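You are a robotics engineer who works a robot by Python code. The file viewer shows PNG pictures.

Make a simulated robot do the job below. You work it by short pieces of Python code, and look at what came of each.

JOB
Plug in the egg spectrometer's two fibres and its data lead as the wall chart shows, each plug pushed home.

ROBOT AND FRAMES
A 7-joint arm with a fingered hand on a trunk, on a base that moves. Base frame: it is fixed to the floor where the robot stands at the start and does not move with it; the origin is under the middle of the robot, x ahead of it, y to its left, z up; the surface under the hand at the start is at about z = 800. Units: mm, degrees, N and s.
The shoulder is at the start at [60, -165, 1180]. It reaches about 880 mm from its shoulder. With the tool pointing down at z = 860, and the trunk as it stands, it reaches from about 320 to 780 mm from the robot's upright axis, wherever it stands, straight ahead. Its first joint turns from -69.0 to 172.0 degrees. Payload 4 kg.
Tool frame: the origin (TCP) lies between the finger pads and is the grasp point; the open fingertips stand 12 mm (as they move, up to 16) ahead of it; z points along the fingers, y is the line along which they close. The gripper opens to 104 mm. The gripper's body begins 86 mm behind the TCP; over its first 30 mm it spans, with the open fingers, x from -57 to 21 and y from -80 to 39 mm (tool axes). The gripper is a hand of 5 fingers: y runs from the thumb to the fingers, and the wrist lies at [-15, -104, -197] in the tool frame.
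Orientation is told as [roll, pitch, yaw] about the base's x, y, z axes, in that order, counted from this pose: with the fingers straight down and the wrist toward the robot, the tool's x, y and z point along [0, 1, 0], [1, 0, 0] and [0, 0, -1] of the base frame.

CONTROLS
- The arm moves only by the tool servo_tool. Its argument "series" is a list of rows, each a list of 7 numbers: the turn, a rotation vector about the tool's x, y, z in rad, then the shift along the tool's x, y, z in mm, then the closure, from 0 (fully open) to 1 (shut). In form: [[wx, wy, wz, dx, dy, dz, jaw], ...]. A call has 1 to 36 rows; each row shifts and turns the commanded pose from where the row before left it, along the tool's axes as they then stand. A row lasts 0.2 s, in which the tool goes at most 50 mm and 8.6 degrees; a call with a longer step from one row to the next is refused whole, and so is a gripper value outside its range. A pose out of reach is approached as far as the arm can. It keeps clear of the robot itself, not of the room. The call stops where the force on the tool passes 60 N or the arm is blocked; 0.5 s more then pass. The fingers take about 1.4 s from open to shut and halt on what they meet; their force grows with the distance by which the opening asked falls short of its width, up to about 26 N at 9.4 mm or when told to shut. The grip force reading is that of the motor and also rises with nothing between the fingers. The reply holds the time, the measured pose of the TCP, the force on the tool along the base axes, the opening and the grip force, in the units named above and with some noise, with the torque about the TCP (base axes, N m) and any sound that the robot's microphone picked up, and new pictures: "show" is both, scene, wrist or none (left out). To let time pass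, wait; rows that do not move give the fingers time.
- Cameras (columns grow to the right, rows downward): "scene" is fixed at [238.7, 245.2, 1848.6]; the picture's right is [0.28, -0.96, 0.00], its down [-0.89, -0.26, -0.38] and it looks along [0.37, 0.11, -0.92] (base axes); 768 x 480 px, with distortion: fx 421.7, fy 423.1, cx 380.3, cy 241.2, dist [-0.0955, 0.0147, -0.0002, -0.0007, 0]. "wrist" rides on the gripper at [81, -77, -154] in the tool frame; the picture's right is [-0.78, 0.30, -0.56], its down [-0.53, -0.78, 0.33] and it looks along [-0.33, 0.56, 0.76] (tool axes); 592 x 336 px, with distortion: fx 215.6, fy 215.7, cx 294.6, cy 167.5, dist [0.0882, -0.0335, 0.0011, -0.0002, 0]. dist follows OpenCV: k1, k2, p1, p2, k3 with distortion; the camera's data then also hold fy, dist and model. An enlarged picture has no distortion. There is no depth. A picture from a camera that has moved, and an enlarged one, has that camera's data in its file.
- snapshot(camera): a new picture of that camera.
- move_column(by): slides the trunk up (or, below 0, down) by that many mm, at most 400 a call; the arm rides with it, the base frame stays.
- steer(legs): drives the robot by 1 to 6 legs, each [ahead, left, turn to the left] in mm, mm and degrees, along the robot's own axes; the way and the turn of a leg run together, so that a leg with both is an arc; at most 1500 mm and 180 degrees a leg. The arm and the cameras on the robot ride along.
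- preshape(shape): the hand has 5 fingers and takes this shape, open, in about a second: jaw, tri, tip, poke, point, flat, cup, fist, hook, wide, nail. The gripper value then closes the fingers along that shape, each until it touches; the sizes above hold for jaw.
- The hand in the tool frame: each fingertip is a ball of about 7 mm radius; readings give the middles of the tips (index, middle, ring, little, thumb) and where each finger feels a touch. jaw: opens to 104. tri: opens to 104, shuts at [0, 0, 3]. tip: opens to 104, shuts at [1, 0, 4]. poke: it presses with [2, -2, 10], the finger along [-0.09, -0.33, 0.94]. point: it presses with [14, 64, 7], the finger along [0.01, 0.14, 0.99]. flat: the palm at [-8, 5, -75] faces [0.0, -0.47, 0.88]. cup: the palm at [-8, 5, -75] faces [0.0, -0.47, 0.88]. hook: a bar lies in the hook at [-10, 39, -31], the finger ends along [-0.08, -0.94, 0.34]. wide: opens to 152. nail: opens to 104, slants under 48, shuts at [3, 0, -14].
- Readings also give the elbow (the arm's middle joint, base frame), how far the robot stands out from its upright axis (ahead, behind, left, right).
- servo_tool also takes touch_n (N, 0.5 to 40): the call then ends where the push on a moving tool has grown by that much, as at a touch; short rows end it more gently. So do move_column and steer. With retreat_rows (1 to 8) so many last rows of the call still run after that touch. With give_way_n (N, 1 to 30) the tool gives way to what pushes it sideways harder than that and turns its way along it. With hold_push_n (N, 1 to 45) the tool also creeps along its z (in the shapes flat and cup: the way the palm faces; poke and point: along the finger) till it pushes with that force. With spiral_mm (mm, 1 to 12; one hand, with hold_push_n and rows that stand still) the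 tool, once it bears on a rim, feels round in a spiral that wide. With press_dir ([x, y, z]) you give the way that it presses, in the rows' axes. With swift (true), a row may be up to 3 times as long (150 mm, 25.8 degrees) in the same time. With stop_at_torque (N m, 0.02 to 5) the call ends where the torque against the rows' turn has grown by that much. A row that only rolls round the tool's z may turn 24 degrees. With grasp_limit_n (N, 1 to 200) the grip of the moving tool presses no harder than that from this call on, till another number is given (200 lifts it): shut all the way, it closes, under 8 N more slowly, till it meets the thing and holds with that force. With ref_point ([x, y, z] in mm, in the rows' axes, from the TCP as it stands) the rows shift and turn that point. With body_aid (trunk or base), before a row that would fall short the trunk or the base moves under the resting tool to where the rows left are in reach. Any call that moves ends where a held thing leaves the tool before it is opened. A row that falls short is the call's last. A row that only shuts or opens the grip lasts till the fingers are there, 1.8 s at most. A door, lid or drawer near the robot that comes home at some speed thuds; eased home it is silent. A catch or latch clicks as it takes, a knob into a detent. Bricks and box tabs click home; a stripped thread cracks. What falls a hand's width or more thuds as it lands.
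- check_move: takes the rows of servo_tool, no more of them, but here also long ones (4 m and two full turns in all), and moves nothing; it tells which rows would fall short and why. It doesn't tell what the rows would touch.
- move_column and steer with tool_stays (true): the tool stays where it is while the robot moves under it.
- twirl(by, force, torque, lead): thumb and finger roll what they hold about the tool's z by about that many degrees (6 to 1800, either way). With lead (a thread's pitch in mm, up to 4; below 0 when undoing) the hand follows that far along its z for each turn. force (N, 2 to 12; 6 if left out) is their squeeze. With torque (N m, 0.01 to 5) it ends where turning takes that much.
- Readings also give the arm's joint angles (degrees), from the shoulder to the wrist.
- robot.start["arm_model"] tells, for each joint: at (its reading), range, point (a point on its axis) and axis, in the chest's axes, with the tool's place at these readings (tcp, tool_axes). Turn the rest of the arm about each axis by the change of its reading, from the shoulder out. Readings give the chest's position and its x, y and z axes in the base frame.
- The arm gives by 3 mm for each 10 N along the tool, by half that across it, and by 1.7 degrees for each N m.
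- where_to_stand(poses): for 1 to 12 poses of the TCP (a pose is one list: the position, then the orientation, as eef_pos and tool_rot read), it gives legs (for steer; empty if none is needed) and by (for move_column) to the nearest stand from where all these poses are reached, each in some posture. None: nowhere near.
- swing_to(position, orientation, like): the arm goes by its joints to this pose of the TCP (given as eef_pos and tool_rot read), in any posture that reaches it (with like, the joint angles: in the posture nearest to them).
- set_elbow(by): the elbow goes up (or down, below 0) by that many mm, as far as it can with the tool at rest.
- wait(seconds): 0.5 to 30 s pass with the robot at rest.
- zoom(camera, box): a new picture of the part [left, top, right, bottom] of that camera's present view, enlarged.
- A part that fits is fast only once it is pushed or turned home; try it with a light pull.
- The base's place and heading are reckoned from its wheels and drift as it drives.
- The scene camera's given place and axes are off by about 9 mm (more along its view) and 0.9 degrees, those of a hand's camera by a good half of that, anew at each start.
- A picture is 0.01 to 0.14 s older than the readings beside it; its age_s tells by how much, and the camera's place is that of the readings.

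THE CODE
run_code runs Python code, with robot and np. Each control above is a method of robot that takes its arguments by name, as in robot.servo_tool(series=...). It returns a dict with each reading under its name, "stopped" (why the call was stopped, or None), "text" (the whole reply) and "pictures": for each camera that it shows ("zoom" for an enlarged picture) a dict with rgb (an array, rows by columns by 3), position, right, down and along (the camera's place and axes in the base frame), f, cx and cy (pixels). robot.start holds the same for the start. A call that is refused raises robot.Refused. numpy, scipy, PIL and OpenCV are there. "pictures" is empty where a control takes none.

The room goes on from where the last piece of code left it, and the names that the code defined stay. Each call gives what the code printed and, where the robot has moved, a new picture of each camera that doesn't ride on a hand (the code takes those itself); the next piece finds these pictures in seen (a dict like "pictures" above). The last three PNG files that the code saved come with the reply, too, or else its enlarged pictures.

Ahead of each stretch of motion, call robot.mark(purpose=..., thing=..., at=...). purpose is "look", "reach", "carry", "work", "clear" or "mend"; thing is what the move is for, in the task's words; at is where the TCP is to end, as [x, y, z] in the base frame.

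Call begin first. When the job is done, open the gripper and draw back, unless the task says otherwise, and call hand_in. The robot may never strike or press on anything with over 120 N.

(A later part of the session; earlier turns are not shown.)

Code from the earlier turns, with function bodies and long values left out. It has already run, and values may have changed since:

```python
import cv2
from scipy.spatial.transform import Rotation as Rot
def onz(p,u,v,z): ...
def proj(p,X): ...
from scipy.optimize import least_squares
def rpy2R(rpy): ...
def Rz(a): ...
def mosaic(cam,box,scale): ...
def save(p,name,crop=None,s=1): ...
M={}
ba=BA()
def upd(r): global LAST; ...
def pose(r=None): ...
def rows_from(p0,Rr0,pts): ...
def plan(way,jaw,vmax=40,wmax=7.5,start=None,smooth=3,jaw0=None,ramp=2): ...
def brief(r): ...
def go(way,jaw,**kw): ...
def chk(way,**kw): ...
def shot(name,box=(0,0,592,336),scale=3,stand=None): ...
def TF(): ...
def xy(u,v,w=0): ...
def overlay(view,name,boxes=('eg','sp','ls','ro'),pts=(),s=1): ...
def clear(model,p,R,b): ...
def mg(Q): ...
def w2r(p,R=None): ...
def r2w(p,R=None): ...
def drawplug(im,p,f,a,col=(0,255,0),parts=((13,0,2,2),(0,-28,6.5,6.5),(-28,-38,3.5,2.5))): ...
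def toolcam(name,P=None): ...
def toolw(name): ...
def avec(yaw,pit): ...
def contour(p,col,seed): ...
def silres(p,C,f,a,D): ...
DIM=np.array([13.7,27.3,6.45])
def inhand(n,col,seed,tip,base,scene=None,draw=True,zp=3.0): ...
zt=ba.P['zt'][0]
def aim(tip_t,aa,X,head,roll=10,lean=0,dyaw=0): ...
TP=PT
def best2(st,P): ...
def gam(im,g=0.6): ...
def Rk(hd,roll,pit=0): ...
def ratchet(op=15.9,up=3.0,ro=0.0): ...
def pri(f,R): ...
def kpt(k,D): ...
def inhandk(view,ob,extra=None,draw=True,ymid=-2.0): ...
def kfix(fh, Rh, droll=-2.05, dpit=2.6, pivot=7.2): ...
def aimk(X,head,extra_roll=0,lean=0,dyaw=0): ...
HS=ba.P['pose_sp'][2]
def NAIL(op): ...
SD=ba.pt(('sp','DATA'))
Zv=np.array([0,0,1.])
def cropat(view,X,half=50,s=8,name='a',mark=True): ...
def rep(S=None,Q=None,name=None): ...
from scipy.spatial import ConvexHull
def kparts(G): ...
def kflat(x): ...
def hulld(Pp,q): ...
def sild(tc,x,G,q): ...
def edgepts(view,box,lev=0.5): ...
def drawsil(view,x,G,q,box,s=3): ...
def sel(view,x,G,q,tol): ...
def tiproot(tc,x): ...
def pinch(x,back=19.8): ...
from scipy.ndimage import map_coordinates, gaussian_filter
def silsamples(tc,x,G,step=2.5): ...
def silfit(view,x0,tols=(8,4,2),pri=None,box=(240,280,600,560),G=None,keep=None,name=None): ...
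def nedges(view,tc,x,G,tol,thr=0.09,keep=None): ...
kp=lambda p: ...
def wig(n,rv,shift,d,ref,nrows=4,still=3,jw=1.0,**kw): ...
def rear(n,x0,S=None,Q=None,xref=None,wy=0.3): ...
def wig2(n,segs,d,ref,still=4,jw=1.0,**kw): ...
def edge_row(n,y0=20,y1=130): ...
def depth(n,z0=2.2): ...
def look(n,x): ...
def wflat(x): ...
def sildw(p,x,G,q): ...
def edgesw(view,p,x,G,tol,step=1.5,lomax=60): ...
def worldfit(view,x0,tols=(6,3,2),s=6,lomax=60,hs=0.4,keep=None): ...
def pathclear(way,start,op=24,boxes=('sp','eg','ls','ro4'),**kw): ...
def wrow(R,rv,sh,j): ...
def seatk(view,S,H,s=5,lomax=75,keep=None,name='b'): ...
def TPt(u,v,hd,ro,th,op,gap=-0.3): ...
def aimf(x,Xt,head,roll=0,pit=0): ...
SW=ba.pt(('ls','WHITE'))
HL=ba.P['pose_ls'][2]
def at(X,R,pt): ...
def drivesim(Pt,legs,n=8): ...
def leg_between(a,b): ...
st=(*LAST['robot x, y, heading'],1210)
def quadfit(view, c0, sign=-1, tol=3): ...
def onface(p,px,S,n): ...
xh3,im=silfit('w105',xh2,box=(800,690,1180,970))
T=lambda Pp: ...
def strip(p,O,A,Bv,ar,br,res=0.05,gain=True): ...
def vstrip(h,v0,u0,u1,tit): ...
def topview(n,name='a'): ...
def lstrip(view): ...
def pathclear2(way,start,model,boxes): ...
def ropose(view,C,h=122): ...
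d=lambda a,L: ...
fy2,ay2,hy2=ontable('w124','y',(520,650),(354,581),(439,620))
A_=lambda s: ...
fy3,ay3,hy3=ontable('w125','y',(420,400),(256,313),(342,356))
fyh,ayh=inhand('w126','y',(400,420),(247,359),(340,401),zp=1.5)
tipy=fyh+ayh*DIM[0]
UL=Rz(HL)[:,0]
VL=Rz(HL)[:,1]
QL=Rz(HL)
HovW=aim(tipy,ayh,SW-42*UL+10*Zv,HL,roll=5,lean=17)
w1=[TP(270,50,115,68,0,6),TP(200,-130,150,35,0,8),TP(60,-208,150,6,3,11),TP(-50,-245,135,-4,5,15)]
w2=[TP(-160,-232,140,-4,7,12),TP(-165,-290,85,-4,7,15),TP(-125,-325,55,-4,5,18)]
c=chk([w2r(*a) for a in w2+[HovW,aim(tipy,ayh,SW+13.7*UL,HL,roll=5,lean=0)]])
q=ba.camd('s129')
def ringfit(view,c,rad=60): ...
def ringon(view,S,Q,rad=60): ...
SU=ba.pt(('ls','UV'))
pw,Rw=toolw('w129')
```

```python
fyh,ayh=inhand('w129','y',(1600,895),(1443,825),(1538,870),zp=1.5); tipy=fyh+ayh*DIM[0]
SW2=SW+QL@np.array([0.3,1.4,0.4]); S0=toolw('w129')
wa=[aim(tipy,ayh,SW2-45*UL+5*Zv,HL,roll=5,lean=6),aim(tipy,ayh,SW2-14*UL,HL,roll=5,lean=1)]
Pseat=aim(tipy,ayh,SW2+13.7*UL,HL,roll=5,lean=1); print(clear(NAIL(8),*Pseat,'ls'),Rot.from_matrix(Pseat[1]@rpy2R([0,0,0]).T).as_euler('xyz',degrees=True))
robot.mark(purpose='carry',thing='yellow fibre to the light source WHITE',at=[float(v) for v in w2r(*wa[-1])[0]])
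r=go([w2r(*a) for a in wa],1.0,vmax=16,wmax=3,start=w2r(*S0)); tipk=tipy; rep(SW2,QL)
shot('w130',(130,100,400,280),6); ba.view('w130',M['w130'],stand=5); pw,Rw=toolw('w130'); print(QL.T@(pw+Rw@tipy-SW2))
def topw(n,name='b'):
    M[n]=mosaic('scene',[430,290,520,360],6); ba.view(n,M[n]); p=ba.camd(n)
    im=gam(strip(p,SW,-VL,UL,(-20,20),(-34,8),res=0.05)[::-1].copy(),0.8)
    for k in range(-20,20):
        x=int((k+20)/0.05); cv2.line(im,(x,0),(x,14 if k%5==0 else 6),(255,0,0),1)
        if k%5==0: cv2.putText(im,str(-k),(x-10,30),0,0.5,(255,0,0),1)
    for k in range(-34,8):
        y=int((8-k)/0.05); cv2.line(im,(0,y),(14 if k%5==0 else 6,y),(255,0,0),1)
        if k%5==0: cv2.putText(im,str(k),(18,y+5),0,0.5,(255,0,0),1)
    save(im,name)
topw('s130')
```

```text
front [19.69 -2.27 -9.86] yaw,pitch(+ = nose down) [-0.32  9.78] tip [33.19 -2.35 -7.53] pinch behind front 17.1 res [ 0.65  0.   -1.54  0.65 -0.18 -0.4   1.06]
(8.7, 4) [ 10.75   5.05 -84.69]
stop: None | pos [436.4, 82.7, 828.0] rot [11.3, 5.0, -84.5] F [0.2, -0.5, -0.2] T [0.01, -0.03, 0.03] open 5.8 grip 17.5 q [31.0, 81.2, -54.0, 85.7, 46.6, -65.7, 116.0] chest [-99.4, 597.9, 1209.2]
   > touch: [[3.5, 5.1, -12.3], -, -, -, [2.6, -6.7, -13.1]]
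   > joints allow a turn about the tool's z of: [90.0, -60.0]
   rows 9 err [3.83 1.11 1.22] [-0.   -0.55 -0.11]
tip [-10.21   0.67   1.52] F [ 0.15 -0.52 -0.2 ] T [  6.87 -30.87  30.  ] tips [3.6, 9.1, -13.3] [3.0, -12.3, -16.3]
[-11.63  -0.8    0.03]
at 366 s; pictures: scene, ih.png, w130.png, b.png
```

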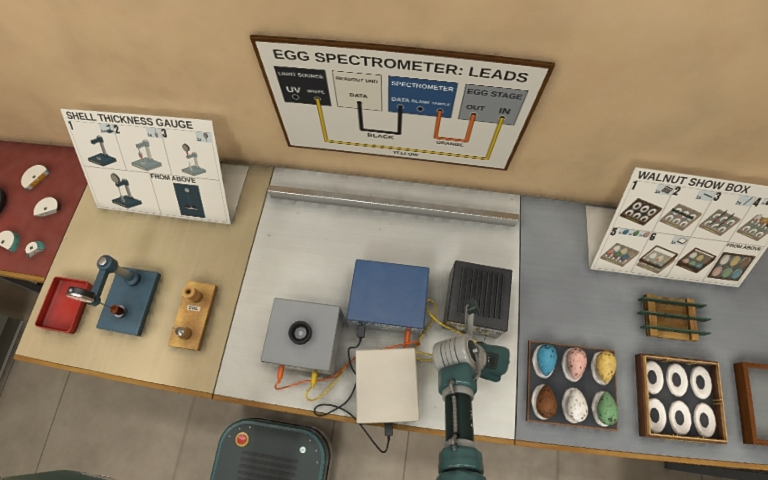

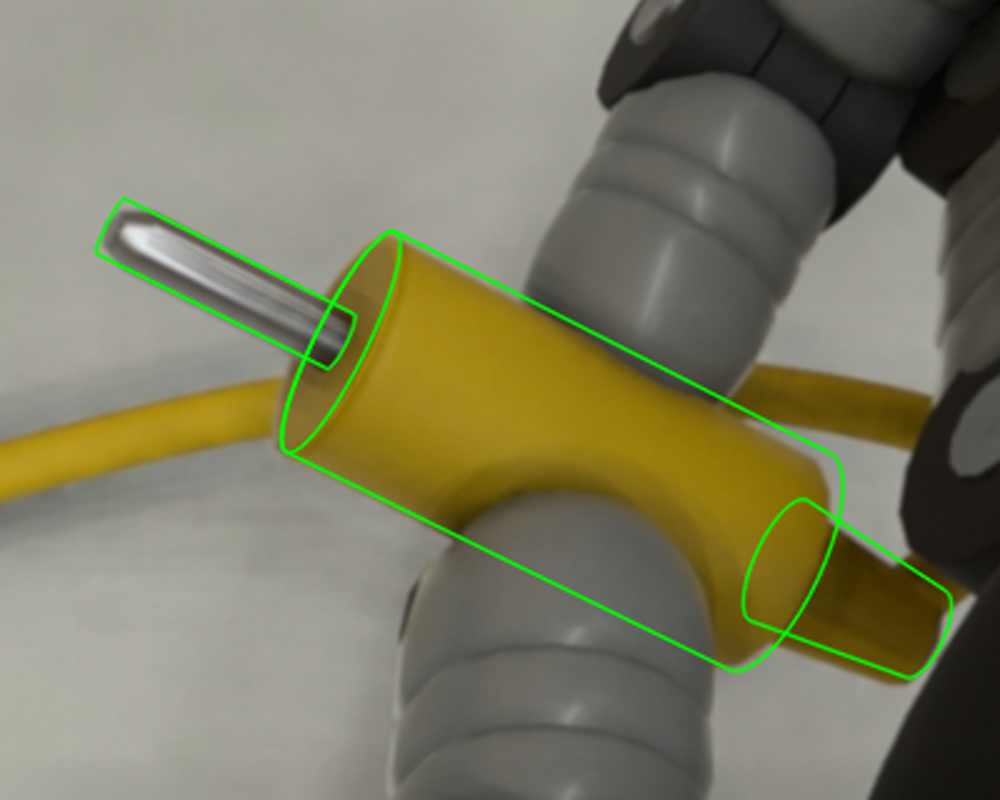

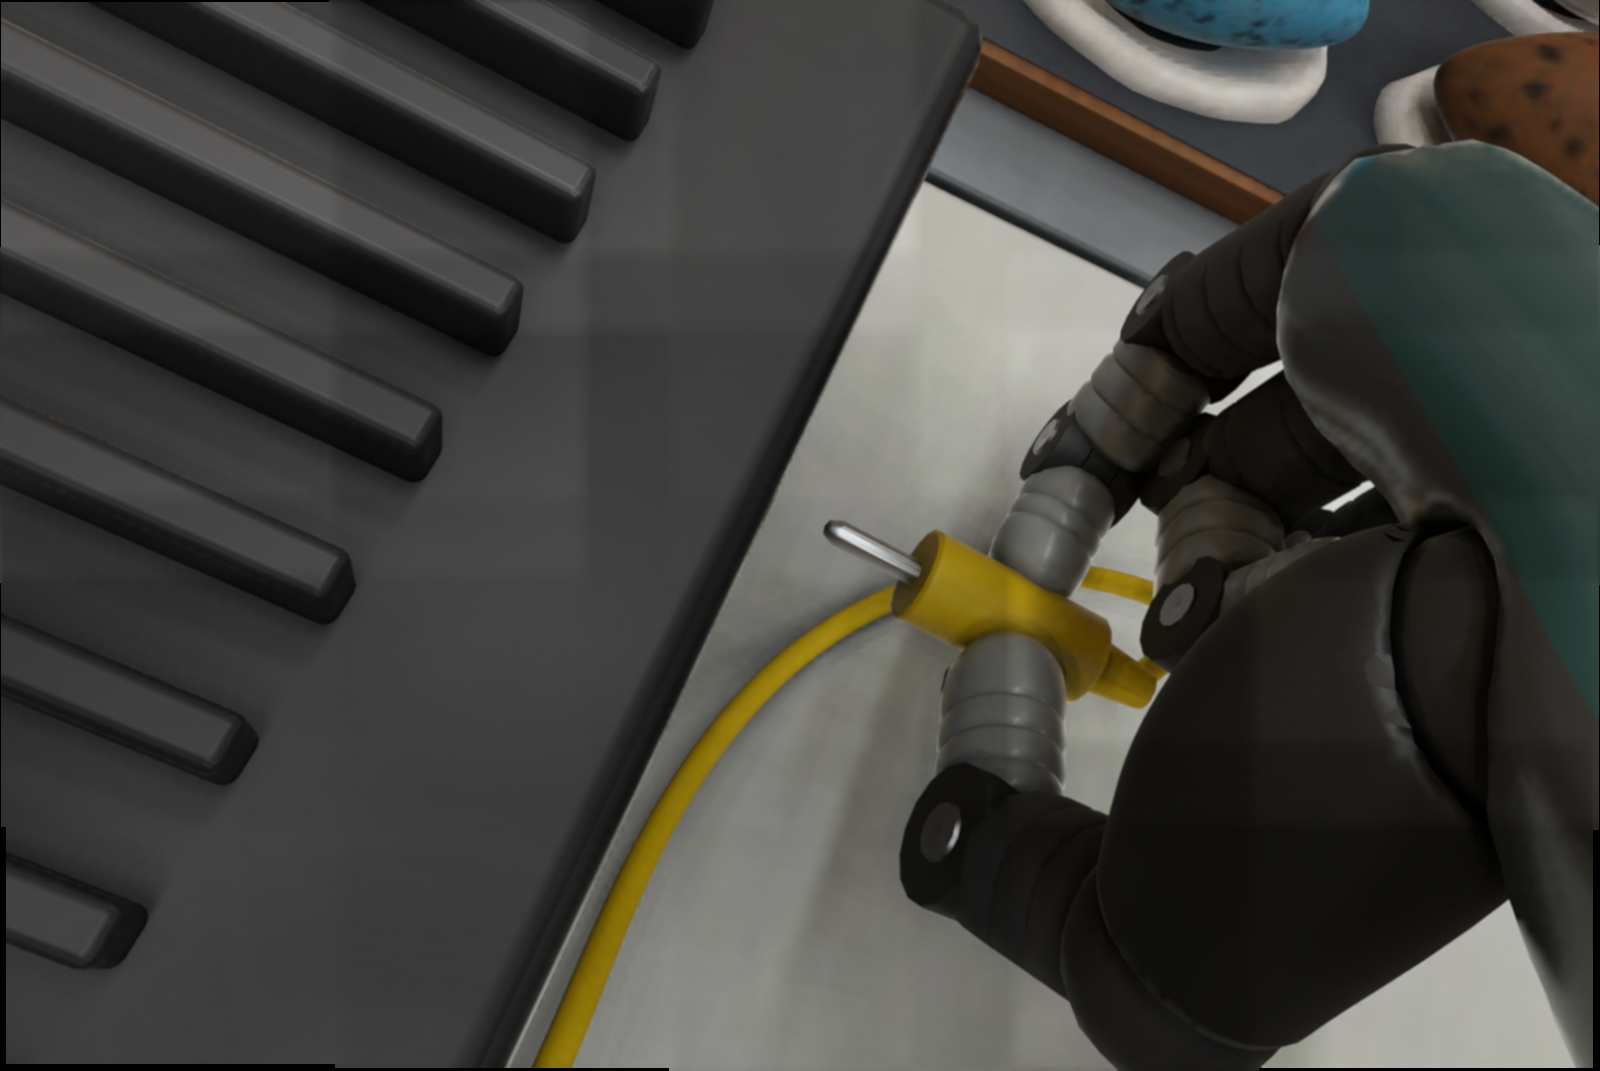

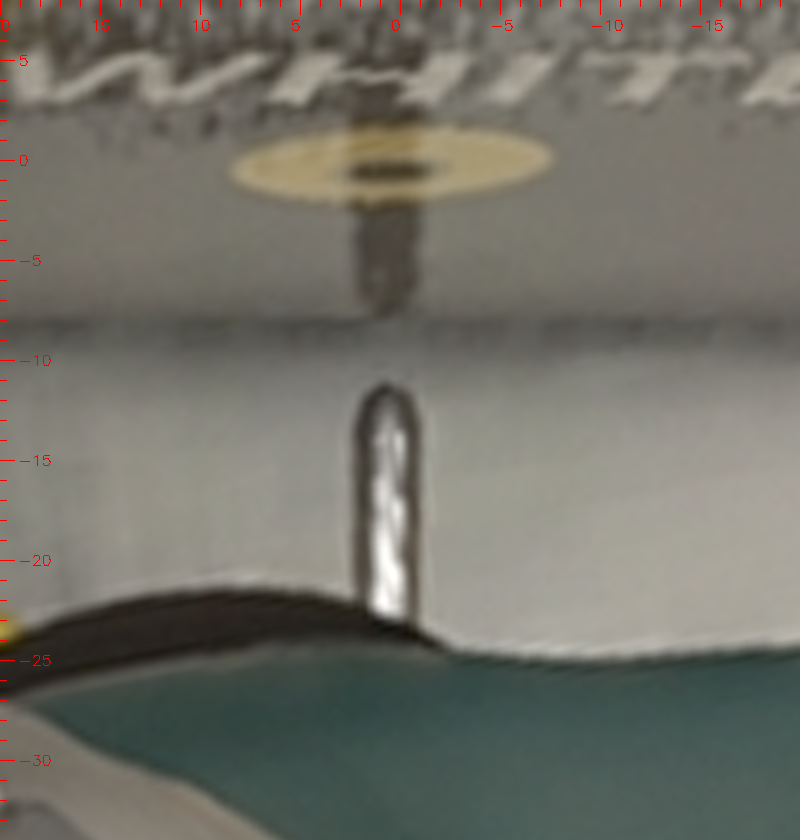

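```python
tc=toolcam('w130'); C=contour(tc,'y',(980,590)); 
keep=((C[:,0]>888)&(C[:,0]<1115))&~((C[:,0]<900)&(C[:,1]>583)&(C[:,1]<618))&~((C[:,0]>985)&(C[:,0]<1072)&(C[:,1]<603))&~((C[:,1]>625)&(C[:,0]>955)&(C[:,0]<1072))&~((C[:,0]>1075)&(C[:,1]<598))&~((C[:,0]>905)&(C[:,0]<935)&(C[:,1]>555)&(C[:,1]<590))
C2=C[keep]; tip=np.array([826,524.5]); base=np.array([919,574.])
im=cv2.resize(gam(tc['rgb'],0.8)[490:730,800:1180],None,fx=3,fy=3,interpolation=cv2.INTER_CUBIC)
for a in C2: im[int((a[1]-490+0.5)*3),int((a[0]-800+0.5)*3)]=(255,0,0)
for a in (tip,base): cv2.drawMarker(im,(int((a[0]-800+0.5)*3),int((a[1]-490+0.5)*3)),(0,0,255),cv2.MARKER_CROSS,12,1)
save(im,'a')
pw,Rw=toolw('w130'); mid=np.array([3.0,-1.2,-13.2])
for wy in (1e-3,1/0.8):
    def rf(x):
        f=x[:3]; aa=avec(x[3],x[4]); t=(mid-f)@aa; e=f+aa*t-mid; aw=QL.T@Rw@aa
        return np.r_[0.5*silres(tc,C2,f,aa,DIM),(proj(tc,f+aa*DIM[0])-tip)/1.2,(proj(tc,f)-base)/1.5,e/0.7,wy*np.degrees(aw[1])]
    o=least_squares(rf,[19.7,-2.3,-10,-0.3,8],loss='soft_l1'); x=o.x; f=x[:3]; aa=avec(x[3],x[4]); aw=QL.T@Rw@aa
    print(x,'tip',f+aa*DIM[0],'rel',QL.T@(pw+Rw@(f+aa*DIM[0])-SW2),'yaw,up',np.degrees(aw[1:]),'res',o.fun[len(C2):])
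im=tc['rgb'].copy(); drawplug(im,tc,f,aa,parts=((DIM[0],0,1.6,1.6),(0,-0.01,DIM[2],DIM[2]),(0,-DIM[1],DIM[2],DIM[2]),(-DIM[1],-DIM[1]-9.5,3.6,2.6))); save(im,'b',crop=(800,490,1180,730),s=3)
p=ba.camd('w130'); q=ba.camd('w129')
print('tFR w130',QL.T@(onz(p,976,22,zt+96)-SW2),' w129',QL.T@(onz(q,630,72,zt+96)-SW2),QL.T@(ba.pt(('ls','tFR'))-SW2))
```

```text
[18.22 -0.37 -6.09  1.2   8.09] tip [31.78 -0.09 -4.16] rel [-12.38  -2.75  -3.72] yaw,up [-1.87  2.88] res [ 2.84 -0.37 -1.74 -1.48 -1.    0.71  6.93 -0.  ]
[18.25 -0.56 -6.48  0.33  6.46] tip [31.86 -0.48 -4.94] rel [-12.45  -2.42  -2.91] yaw,up [-1.15  4.56] res [ 3.74  0.16 -1.18 -1.21 -0.8   0.78  7.04 -1.43]
tFR w130 [  2.43 -36.37  57.05]  w129 [ -0.12 -35.46  57.05] [ -0.3  -37.92  57.52]
at 366 s; pictures: a.png, b.png
```

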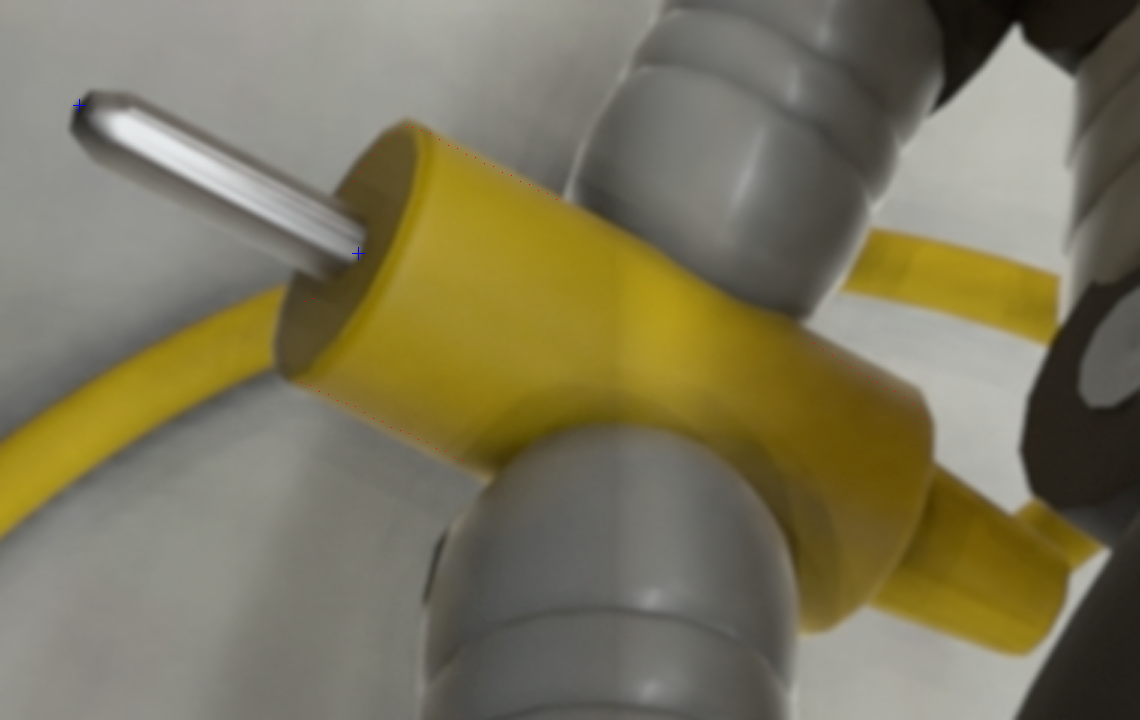

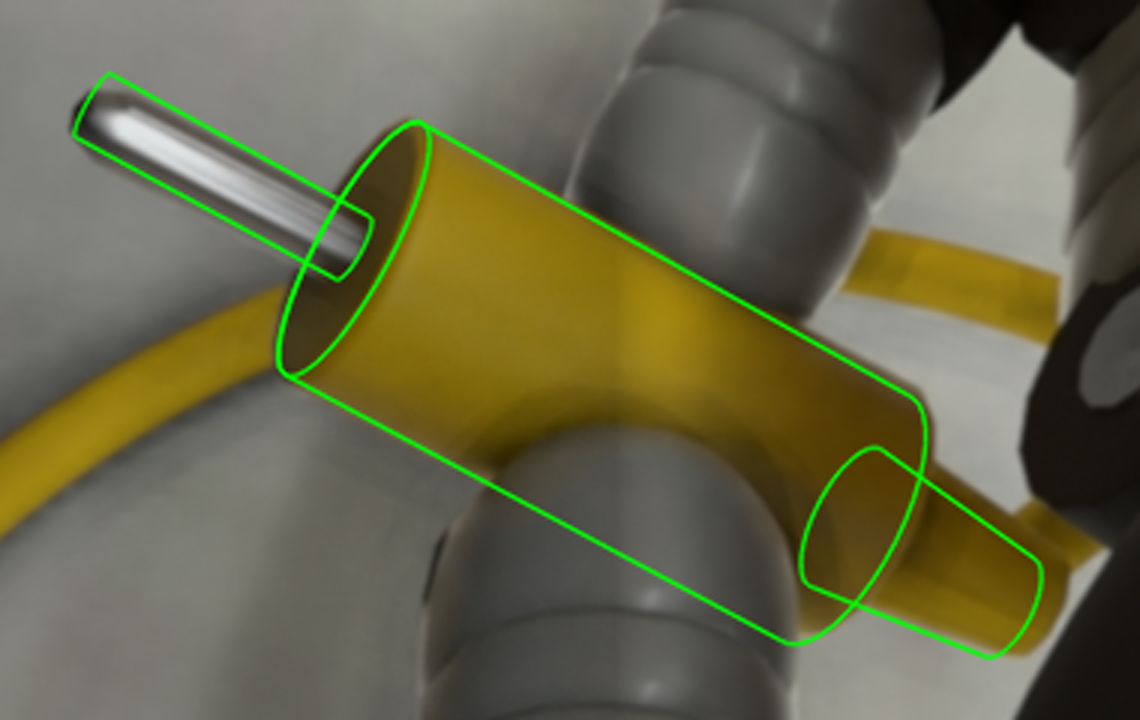

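```python
_t2=np.linspace(0,2*np.pi,90,endpoint=False)
def circ(x,r): return np.c_[np.full(90,x),r*np.cos(_t2),r*np.sin(_t2)]
def yparts(G): return np.r_[circ(0,G[0]-0.3),circ(-0.3,G[0]),circ(-G[1]+0.3,G[0]),circ(-G[1],G[0]-0.3)],np.r_[circ(-G[1],G[2]),circ(-G[1]-G[4],G[3])],np.r_[circ(0,G[5]),circ(G[6]-1.6,G[5]),circ(G[6],0.75)]
def ymk(x): return np.array(x[:3]),np.diag([1.,-1,-1])@Rk(x[3],0,x[4])
def ysil(tc,x,G,q):
    f,R=ymk(x); return np.min([hulld(proj(tc,f+a@R.T),q) for a in yparts(G)],0)
def yedges(view,x,G,tol,bad):
    tc=toolcam(view); g=gaussian_filter(M[view]['rgb'].astype(float),(0.6,0.6,0)); f,R=ymk(x); Ps=[proj(tc,f+a@R.T) for a in yparts(G)]; q=[]; t=np.arange(-tol-2,tol+2.01,0.25)
    for i,Pp in enumerate(Ps):
        V=Pp[ConvexHull(Pp).vertices]; V=np.r_[V,V[:1]]; s=np.r_[0,np.cumsum(np.linalg.norm(np.diff(V,axis=0),axis=1))]; tt=np.arange(0,s[-1],2.)
        A=np.c_[np.interp(tt,s,V[:,0]),np.interp(tt,s,V[:,1])]; tg=np.roll(A,-1,0)-np.roll(A,1,0); N=np.c_[tg[:,1],-tg[:,0]]; N/=np.linalg.norm(N,axis=1)[:,None]; k=np.min([hulld(Ps[j],A) for j in range(3) if j!=i],0)>3
        for a,nn in zip(A[k],N[k]):
            if bad(a): continue
            pr=map_coordinates(g[...,2],[a[1]+t*nn[1],a[0]+t*nn[0]],order=1); d=np.convolve(np.gradient(pr),np.ones(5)/5,'same'); j=8+d[8:-8].argmax()
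            if j in(8,len(t)-9) or d[j]<1.2: continue
            w=np.maximum(d[j-6:j+7]-0.5*d[j],0); q.append(a+nn*(w@t[j-6:j+7]/w.sum()))
    return np.array(q)
def ydraw(view,x,G,q,s=2):
    tc=toolcam(view); f,R=ymk(x); c=proj(tc,f-10*R[:,0]); box=np.array([int(c[0])-190,int(c[1])-120,int(c[0])+190,int(c[1])+120]); im=cv2.resize(gam(tc['rgb'],0.7)[box[1]:box[3],box[0]:box[2]],None,fx=s,fy=s,interpolation=cv2.INTER_CUBIC)
    for a in yparts(G):
        Pp=proj(tc,f+a@R.T); cv2.polylines(im,[(((Pp[ConvexHull(Pp).vertices]-box[:2]+0.5)*s-0.5)*16).astype(np.int32)],True,(0,255,0),1,cv2.LINE_AA,4)
    for a in q: cv2.circle(im,(int((a[0]-box[0]+0.5)*s),int((a[1]-box[1]+0.5)*s)),1,(255,0,0),-1)
    return im
def y0(view,f,a):
    pw,Rw=toolw(view); f=Rw.T@(f-pw); a=Rw.T@a; return np.array([*f,-np.degrees(np.arctan2(a[1],a[0])),np.degrees(np.arcsin(a[2]))])
GY=np.array([6.5,27.3,3.6,2.6,9.5,1.6,13.7])
bads={'w125':lambda a:(a[0]>430 and a[0]<505 and a[1]<392) or (a[0]>515 and a[1]<480) or a[0]>568,'w124':lambda a:(a[0]>535 and a[1]>672) or a[0]>630,
 'w126':lambda a:(a[0]>400 and a[0]<495 and a[1]<425) or (a[0]>380 and a[0]<497 and a[1]>455) or a[0]>570,
 'w130':lambda a:(a[0]<900 and 590<a[1]<618) or (985<a[0]<1072 and a[1]<603) or (a[1]>625 and 955<a[0]<1072) or (a[0]>1135 and a[1]<680)}
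XY_={'w124':y0('w124',fy2,ay2),'w125':y0('w125',fy3,ay3),'w126':np.array([19.09,-3.38,-10.5,3.3,6.6]),'w130':np.array([19.7,-2.0,-10,-0.5,7.])}
V_=list(XY_); z=np.r_[np.concatenate([XY_[v] for v in V_]),GY]
for tol in (5,3,1.5):
    Qe={v:yedges(v,z[5*i:5*i+5],z[20:],tol,bads[v]) for i,v in enumerate(V_)}
    def rf(z):
        G=z[20:]; r=[ysil(toolcam(v),z[5*i:5*i+5],G,Qe[v]) for i,v in enumerate(V_)]
        for i,v in enumerate(V_[:2]):
            f,R=ymk(z[5*i:5*i+5]); pw,Rw=toolw(v); r.append([((pw+Rw@f)[2]-G[0]-800.6)/1.0,np.degrees((Rw@R)[2,0])/0.3])
        return np.concatenate(r)
    o=least_squares(rf,z,loss='cauchy',f_scale=0.5); z=o.x
GY=z[20:]; print('G',GY); tl=[]
for i,v in enumerate(V_):
    x=z[5*i:5*i+5]; XY_[v]=x; f,R=ymk(x); pw,Rw=toolw(v); print(v,x,'at pinch',f+R[:,0]*(3-f[0])/R[0,0],'tip',f+R[:,0]*GY[6],'world z',(pw+Rw@f)[2]); tl.append(ydraw(v,x,GY,Qe[v],1.7))
print('rel',QL.T@(pw+Rw@(f+R[:,0]*GY[6])-SW2),np.degrees((QL.T@Rw@R[:,0])[1:]))
save(np.vstack([np.hstack(tl[:2]),np.hstack(tl[2:])]),'a')
```

```text
G [ 6.14 27.61  3.87  2.68 10.25  1.64 13.78]
w124 [19.84 -4.72  9.55  4.12  5.42] at pinch [ 3.   -3.51  7.94] tip [33.53 -5.7  10.85] world z 807.12733561858
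w125 [20.08  4.17 -8.18  0.62  6.14] at pinch [  3.     4.35 -10.02] tip [33.78  4.02 -6.71] world z 806.1268613061891
w126 [ 19.58  -3.7  -11.22   4.96   4.35] at pinch [  3.    -2.26 -12.49] tip [ 33.27  -4.88 -10.18] world z 825.5985521688342
w130 [ 21.08  -3.97 -12.75   2.88   3.03] at pinch [  3.    -3.06 -13.71] tip [ 34.83  -4.66 -12.02] world z 843.4789165774075
rel [-10.87   1.11   4.93] [1.76 8.22]
at 366 s; pictures: a.png
```

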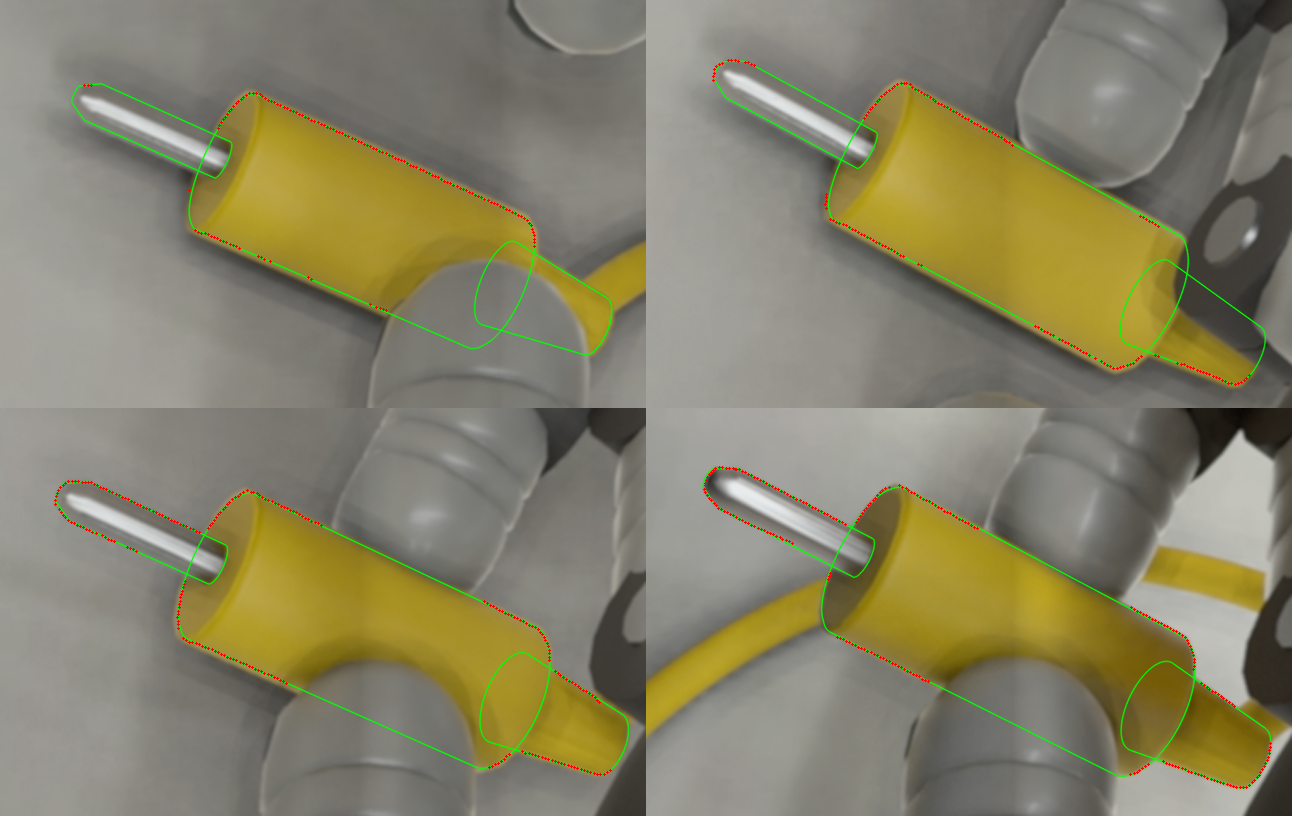

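```python
robot.mark(purpose='work',thing='yellow fibre into the light source WHITE',at=[float(v) for v in w2r(*Pseat)[0]])
p,R=pose()
rows=[wrow(R,0.5*VL,3*UL-0.25*Zv,1.0)]*3+[wrow(R,0*VL,1.5*UL,1.0)]*13
r=upd(robot.servo_tool(series=rows,ref_point=[float(v) for v in tipy],touch_n=4)); brief(r); rep(SW2,QL); topw('s131')
shot('w131',(230,130,400,280),6); ba.view('w131',M['w131'],stand=5); pw,Rw=toolw('w131'); print(QL.T@(pw+Rw@tipy-SW2))
```

```text
stop: stopped in row 12: the force on the tool changed by as much as was asked; the commanded pose now lies on the row's line, as far along as the tool got | pos [452.0, 82.4, 828.0] rot [9.7, 4.8, -84.7] F [-1.9, -1.8, -1.0] T [0.04, -0.01, -0.01] open 5.8 grip 18.6 q [33.8, 77.2, -52.9, 81.2, 46.0, -68.9, 111.7] chest [-99.9, 597.6, 1209.2]
   > touch: [[3.4, 5.2, -12.9], -, -, -, [2.5, -7.5, -14.3]]
   > joints allow a turn about the tool's z of: [80.0, -60.0]
   > stopped in row 12: the force on the tool changed by as much as was asked; the commanded pose now lies on the row's line, as far along as the tool got
tip [ 5.66 -1.22  0.64] F [-2.07 -1.6  -1.  ] T [ 38.77 -14.05 -10.  ] tips [3.6, 9.1, -13.3] [1.7, -11.5, -15.8]
[ 3.77 -2.08  0.44]
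at 369 s; pictures: scene, b.png, w131.png
```

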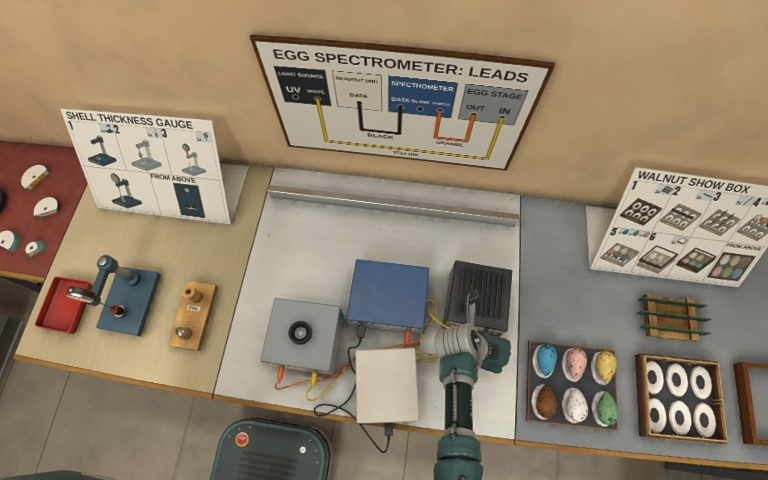

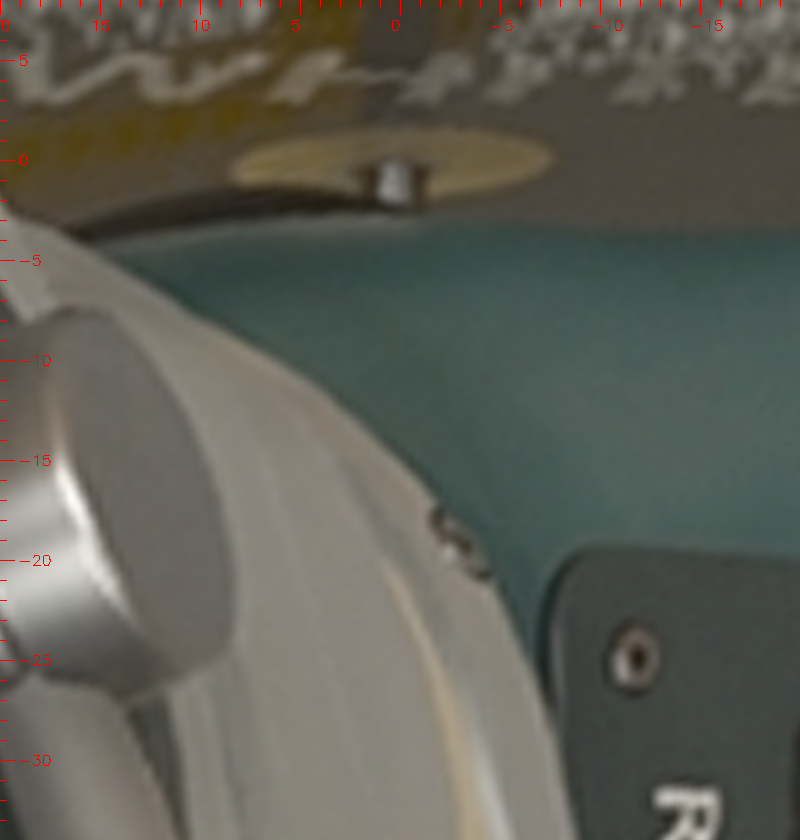

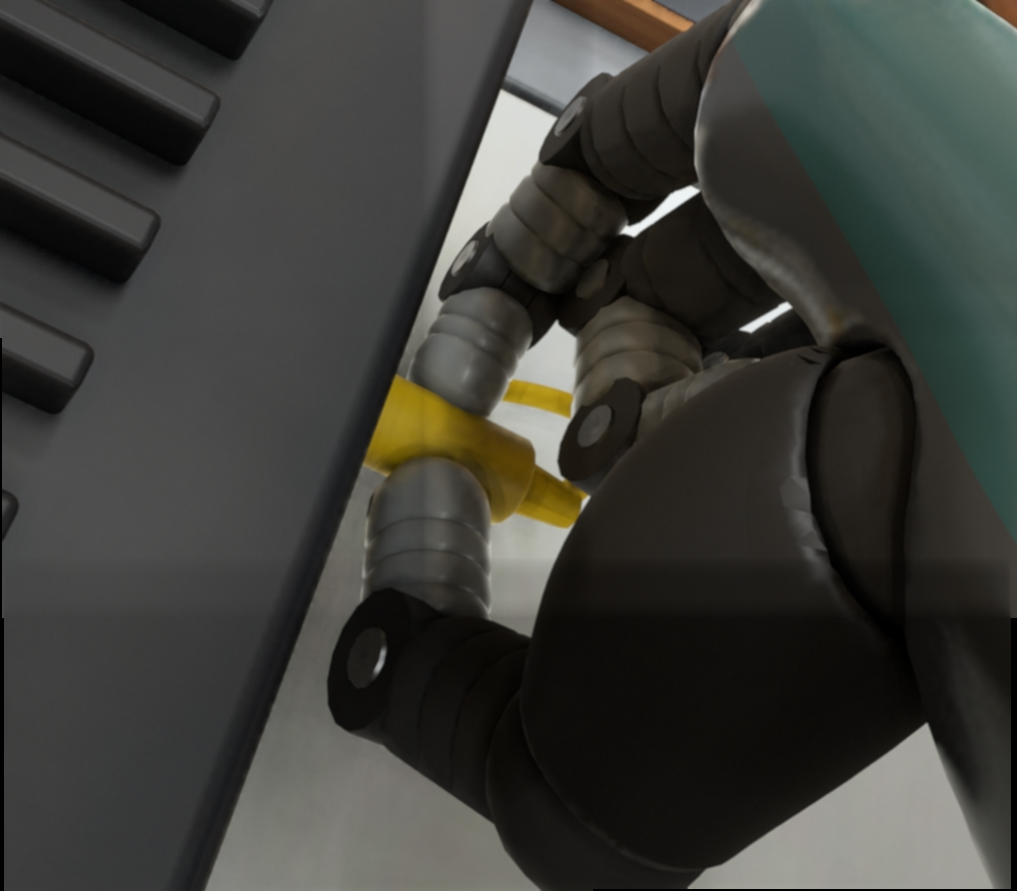

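```python
r=wig2(18,[(-5*Zv,0.8*VL,6)],UL,[1.5,-1.7,-13.],still=6); rep(SW2,QL)
shot('w132',(230,130,400,280),6); ba.view('w132',M['w132'],stand=5); pw,Rw=toolw('w132'); print(QL.T@(pw+Rw@tipy-SW2),clear(NAIL(6),pw,Rw,'ls'))
```

```text
stop: None | pos [464.8, 84.2, 829.4] rot [9.5, 4.9, -89.6] F [-13.8, 0.8, 2.4] T [-0.03, -0.21, 0.01] open 5.9 grip 18.6 q [36.8, 72.8, -51.9, 76.6, 44.7, -73.8, 112.5] chest [-103.4, 597.3, 1209.5]
   > mean force: [-12.47, 0.05, 1.65]
   > touch: [[2.5, 4.7, -13.3], -, -, -, [0.4, -8.0, -13.3]]
   > joints allow a turn about the tool's z of: [70.0, -60.0]
   > heard: snap
tip [18.59 -3.45  1.93] F [-12.4    1.33   1.65] T [ -51.36 -205.82   10.  ] tips [3.6, 9.1, -13.3] [0.6, -12.0, -15.5]
[16.79 -3.87  0.85] (2.8, 4)
at 372 s; pictures: scene, w132.png
```

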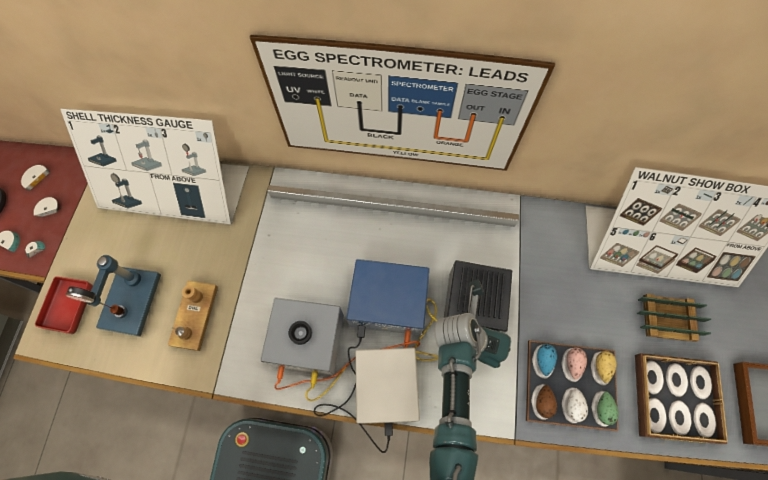

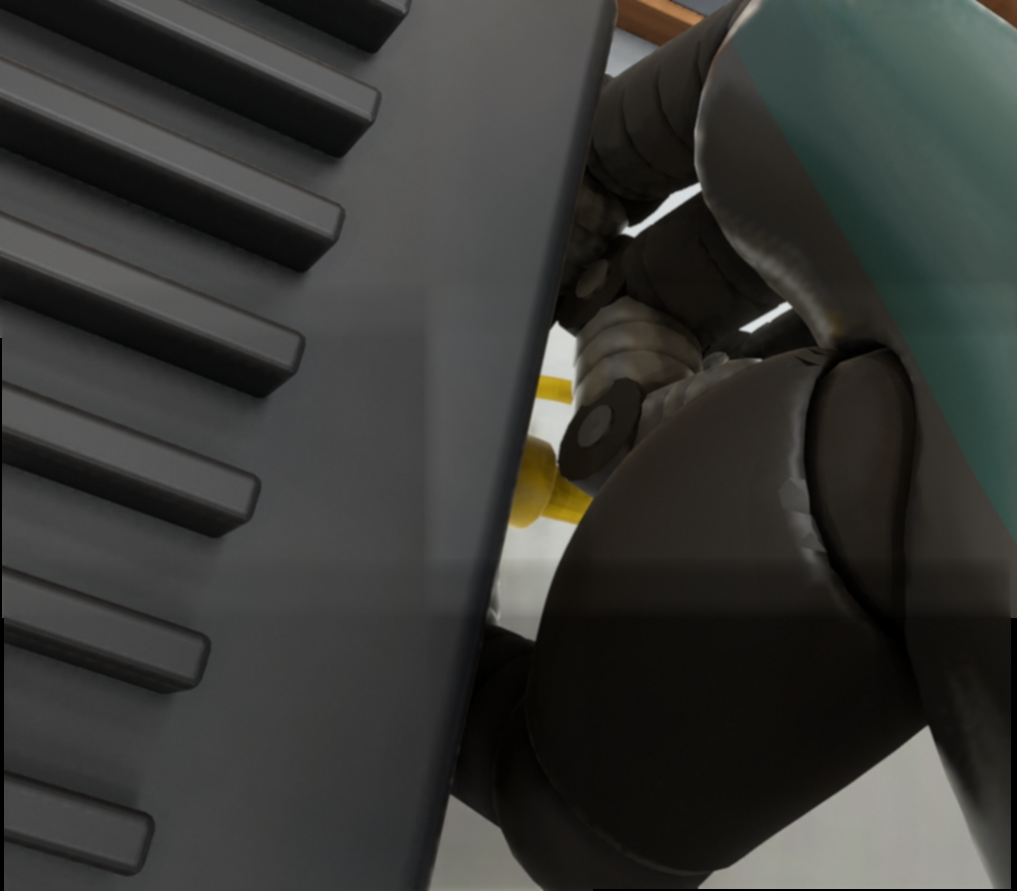

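```python
p,R=pose()
rows=[wrow(R,1.0*Zv,-3.3*UL,1.0)]*4+[wrow(R,0*Zv,0*UL,1.0)]*3
r=upd(robot.servo_tool(series=rows,ref_point=[1,-1.5,-13.])); brief(r); rep(SW2,QL)
```

```text
stop: None | pos [459.6, 85.1, 827.6] rot [9.6, 5.1, -85.2] F [5.5, 2.4, 1.3] T [0.03, 0.04, 0.08] open 5.5 grip 18.6 q [34.5, 75.9, -52.0, 79.8, 45.7, -70.0, 110.8] chest [-97.1, 599.1, 1208.5]
   > mean force: [4.59, 1.16, 1.69]
   > touch: [[2.6, 4.3, -13.2], -, -, -, [4.7, -8.4, -14.5]]
   > joints allow a turn about the tool's z of: [80.0, -60.0]
tip [13.52  0.35  0.19] F [4.68 0.68 1.69] T [33.94 36.72 80.  ] tips [3.4, 7.8, -14.0] [4.7, -12.1, -15.6]
at 373 s; pictures: scene
```

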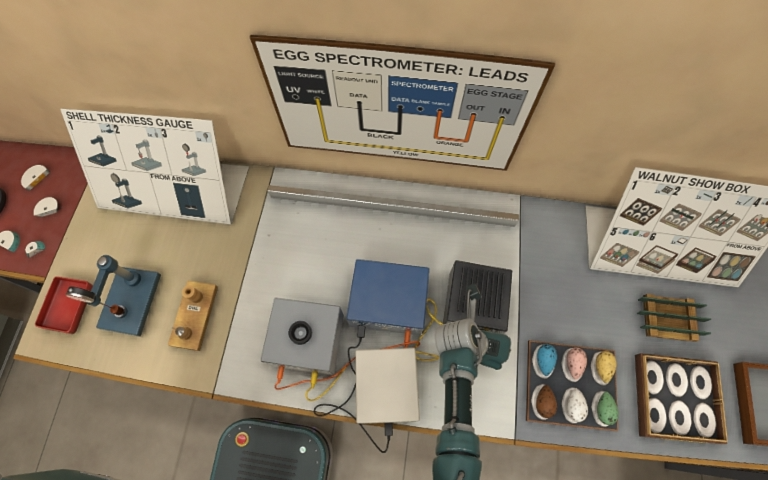

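```python
Pend=TP(-125,-335,190,-4,8,10)
robot.mark(purpose='clear',thing='yellow fibre at the light source',at=[float(v) for v in w2r(*Pend)[0]])
p,R=pose(); jw=1-26/104
rows=[wrow(R,0*Zv,3.2*UL+0.5*Zv+0.3*VL,1.0),wrow(R,0*Zv,0.5*UL+0.3*Zv,jw),wrow(R,0*Zv,0*UL,jw),wrow(R,0*Zv,0*UL,jw)]
r=upd(robot.servo_tool(series=rows)); brief(r); print(r['fingertips'])
if r['opening']>20 and np.linalg.norm(r['ft_force'])<3:
    pw,Rw=r2w(*pose()); way=[w2r(pw+28*Zv-5*UL,Rw),w2r(pw+75*Zv-35*UL,Rw),w2r(*Pend)]
    rows,pts=plan(way,jw,vmax=24); n=len(rows); pts=[(a,b,jw if i<4 else jw*max(0,1-(i-3)/(n-4))) for i,(a,b,_) in enumerate(pts)]; rows=rows_from(*pose(),pts)
    print(n,[round(x[-1],2) for x in rows],min(clear(NAIL(104*(1-j)),*r2w(a,b),'ro9')[0] for a,b,j in pts))
    r=upd(robot.servo_tool(series=rows+[[0,0,0,0,0,0,0.0]]*2)); brief(r)
M['s133']=mosaic('scene',[250,250,530,465],4); ba.view('s133',M['s133']); save(gam(M['s133']['rgb'],0.8),'b')
shot('w133',(0,0,592,336),2)
```

```text
stop: None | pos [460.5, 84.1, 826.4] rot [9.4, 5.0, -85.5] F [0.3, 0.7, 0.2] T [-0.02, -0.01, 0.03] open 26.3 grip 0.1 q [34.9, 75.2, -52.0, 79.2, 45.4, -70.5, 110.6] chest [-98.6, 598.3, 1209.4]
   > mean force: [-0.09, -0.31, -0.06]
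   > joints allow a turn about the tool's z of: [80.0, -60.0]
[[1.9, 19.5, -13.1], [-7.9, -2.8, -46.4], [-24.3, -7.8, -56.0], [-35.7, -8.0, -61.8], [2.0, -21.0, -15.1]]
11 [0.75, 0.75, 0.75, 0.75, 0.64, 0.54, 0.43, 0.32, 0.21, 0.11, 0.0] 83.1
stop: None | pos [338.6, 59.2, 976.6] rot [10.1, 8.0, -84.5] F [-0.3, -0.3, 0.5] T [0.01, 0.02, -0.04] open 100.0 grip 0.1 q [34.1, 111.3, -55.6, 105.2, 69.3, -62.8, 109.3] chest [-99.5, 596.4, 1209.5]
   > mean force: [0.05, -0.32, 0.04]
   > joints allow a turn about the tool's z of: [70.0, -50.0]
at 378 s; pictures: scene, b.png, w133.png
```

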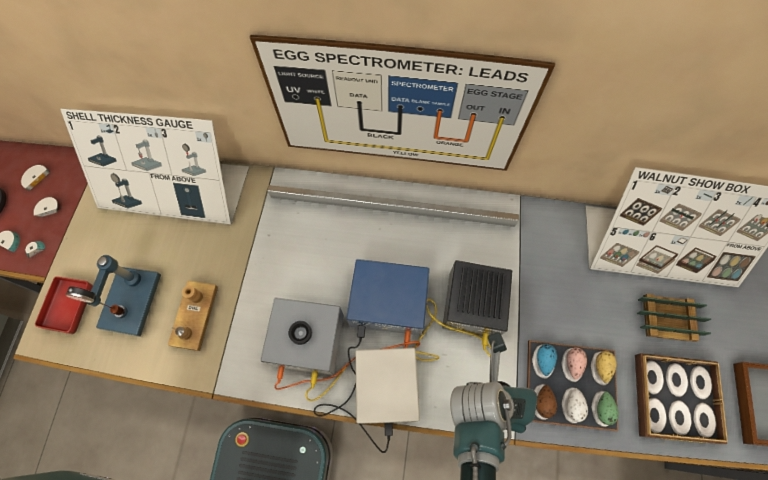

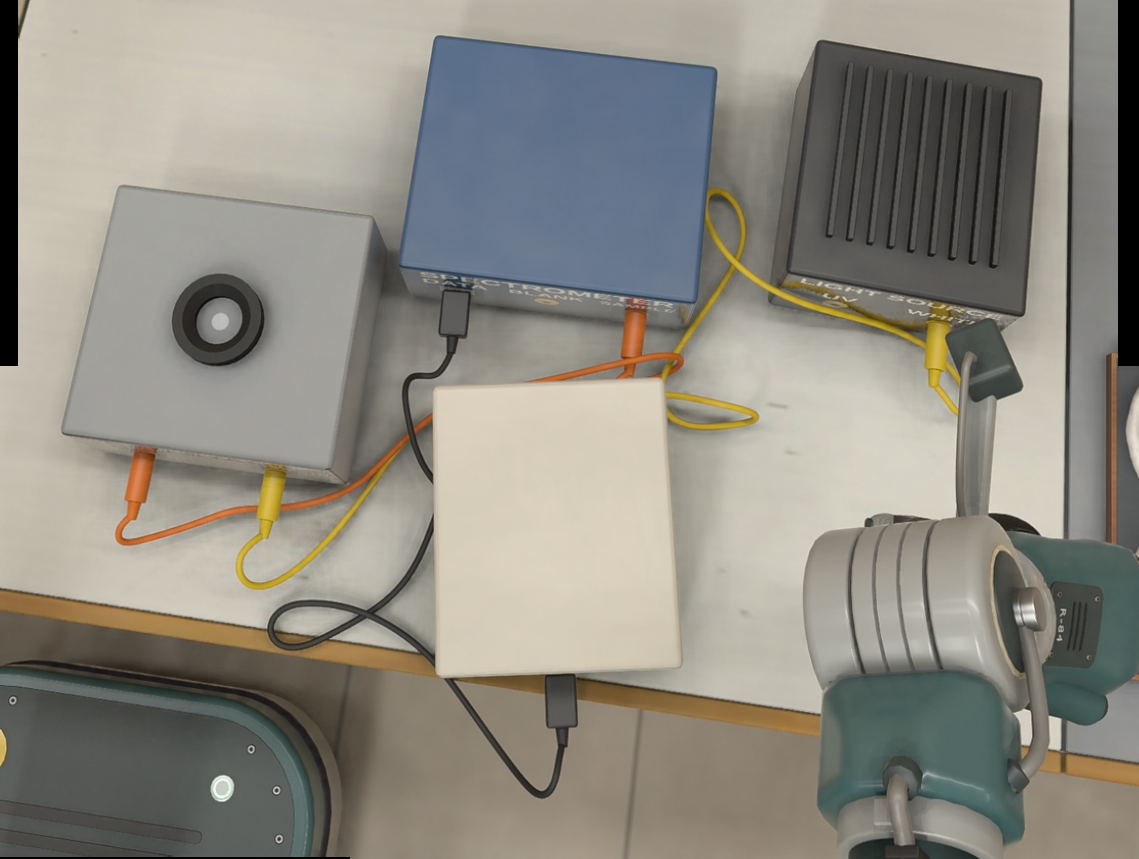

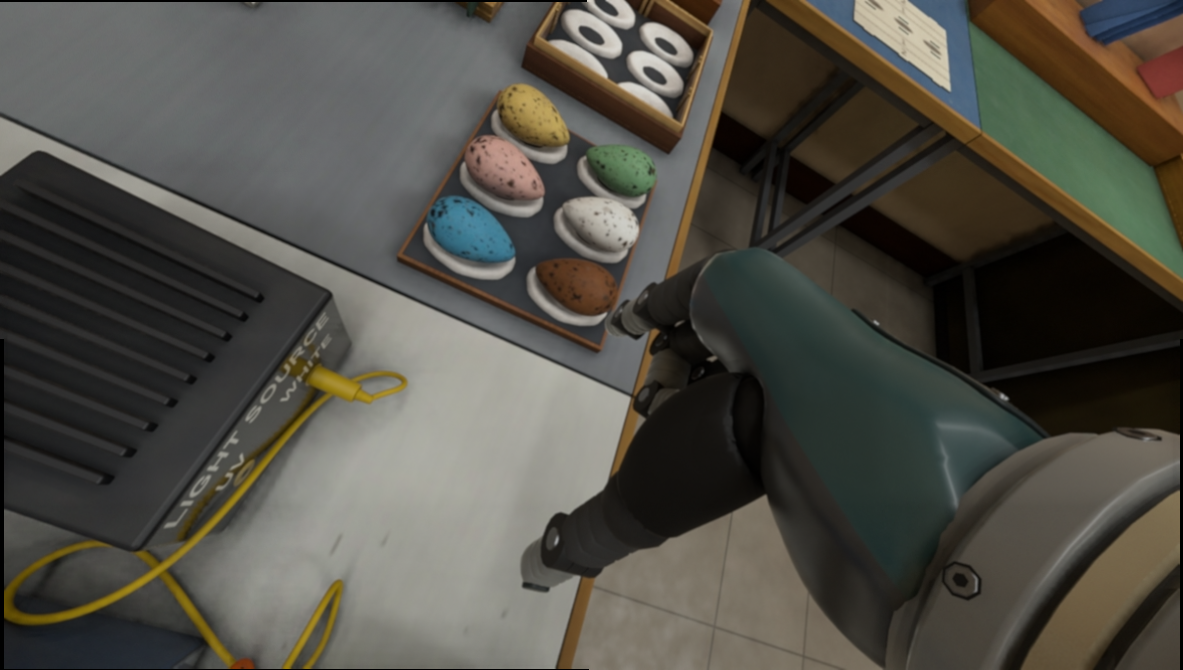

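```python
M['s134']=mosaic('scene',[255,290,520,465],6); ba.view('s134',M['s134']); p=ba.camd('s134')
xro=ropose('s133',dict(BL=(433,387),BR=(663,378),FR=(681,667),FL=(436,677)))
c=xy(*xro[:2]); ba.P['pose_ro9']=np.array([c[0],c[1],xro[2]+TF()[2]]); H9=ba.P['pose_ro9'][2]; S9=np.r_[c[:2],zt+40]-75*Rz(H9)[:,0]
HE=ba.P['pose_eg'][2]; tl=[]
for nm,S,H in [('OUT',ba.pt(('eg','OUT')),HE),('IN',ba.pt(('eg','IN')),HE),('SAMPLE',ba.pt(('sp','SAMPLE')),HS),('WHITE',SW,HL),('DATA',SD,HS),('RDATA',S9,H9)]:
    Q=Rz(H); im=gam(strip(p,S,-Q[:,1],Q[:,0],(-20,20),(-42,12),res=0.1)[::-1].copy(),0.75)
    L=27.7 if 'DATA' in nm else 27.4
    for u in (-0.7,-0.7-L): y=int((12-u)/0.1); cv2.line(im,(60,y),(100,y),(255,0,0),1); cv2.line(im,(300,y),(340,y),(255,0,0),1)
    cv2.putText(im,nm,(5,530),0,0.7,(255,0,0),2); tl.append(im[:540,:400])
save(np.vstack([np.hstack(tl[:3]),np.hstack(tl[3:])]),'a')
save(mosaic('scene',[245,30,560,205],3),'b')
a0=robot.start['pictures']['scene']['rgb']; a1=robot.snapshot(camera='scene')['pictures']['scene']['rgb']; save(np.vstack([a0,a1]),'c',s=1.2)
```

```text
centre [-134.24 -109.63] yaw 9.4 from start 32.1 -5.7 {'BL': array([-71., -33.]), 'BR': array([ -50., -162.]), 'FR': array([-198., -186.]), 'FL': array([-219.,  -58.])} res 0.3
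at 378 s; pictures: a.png, b.png, c.png
```

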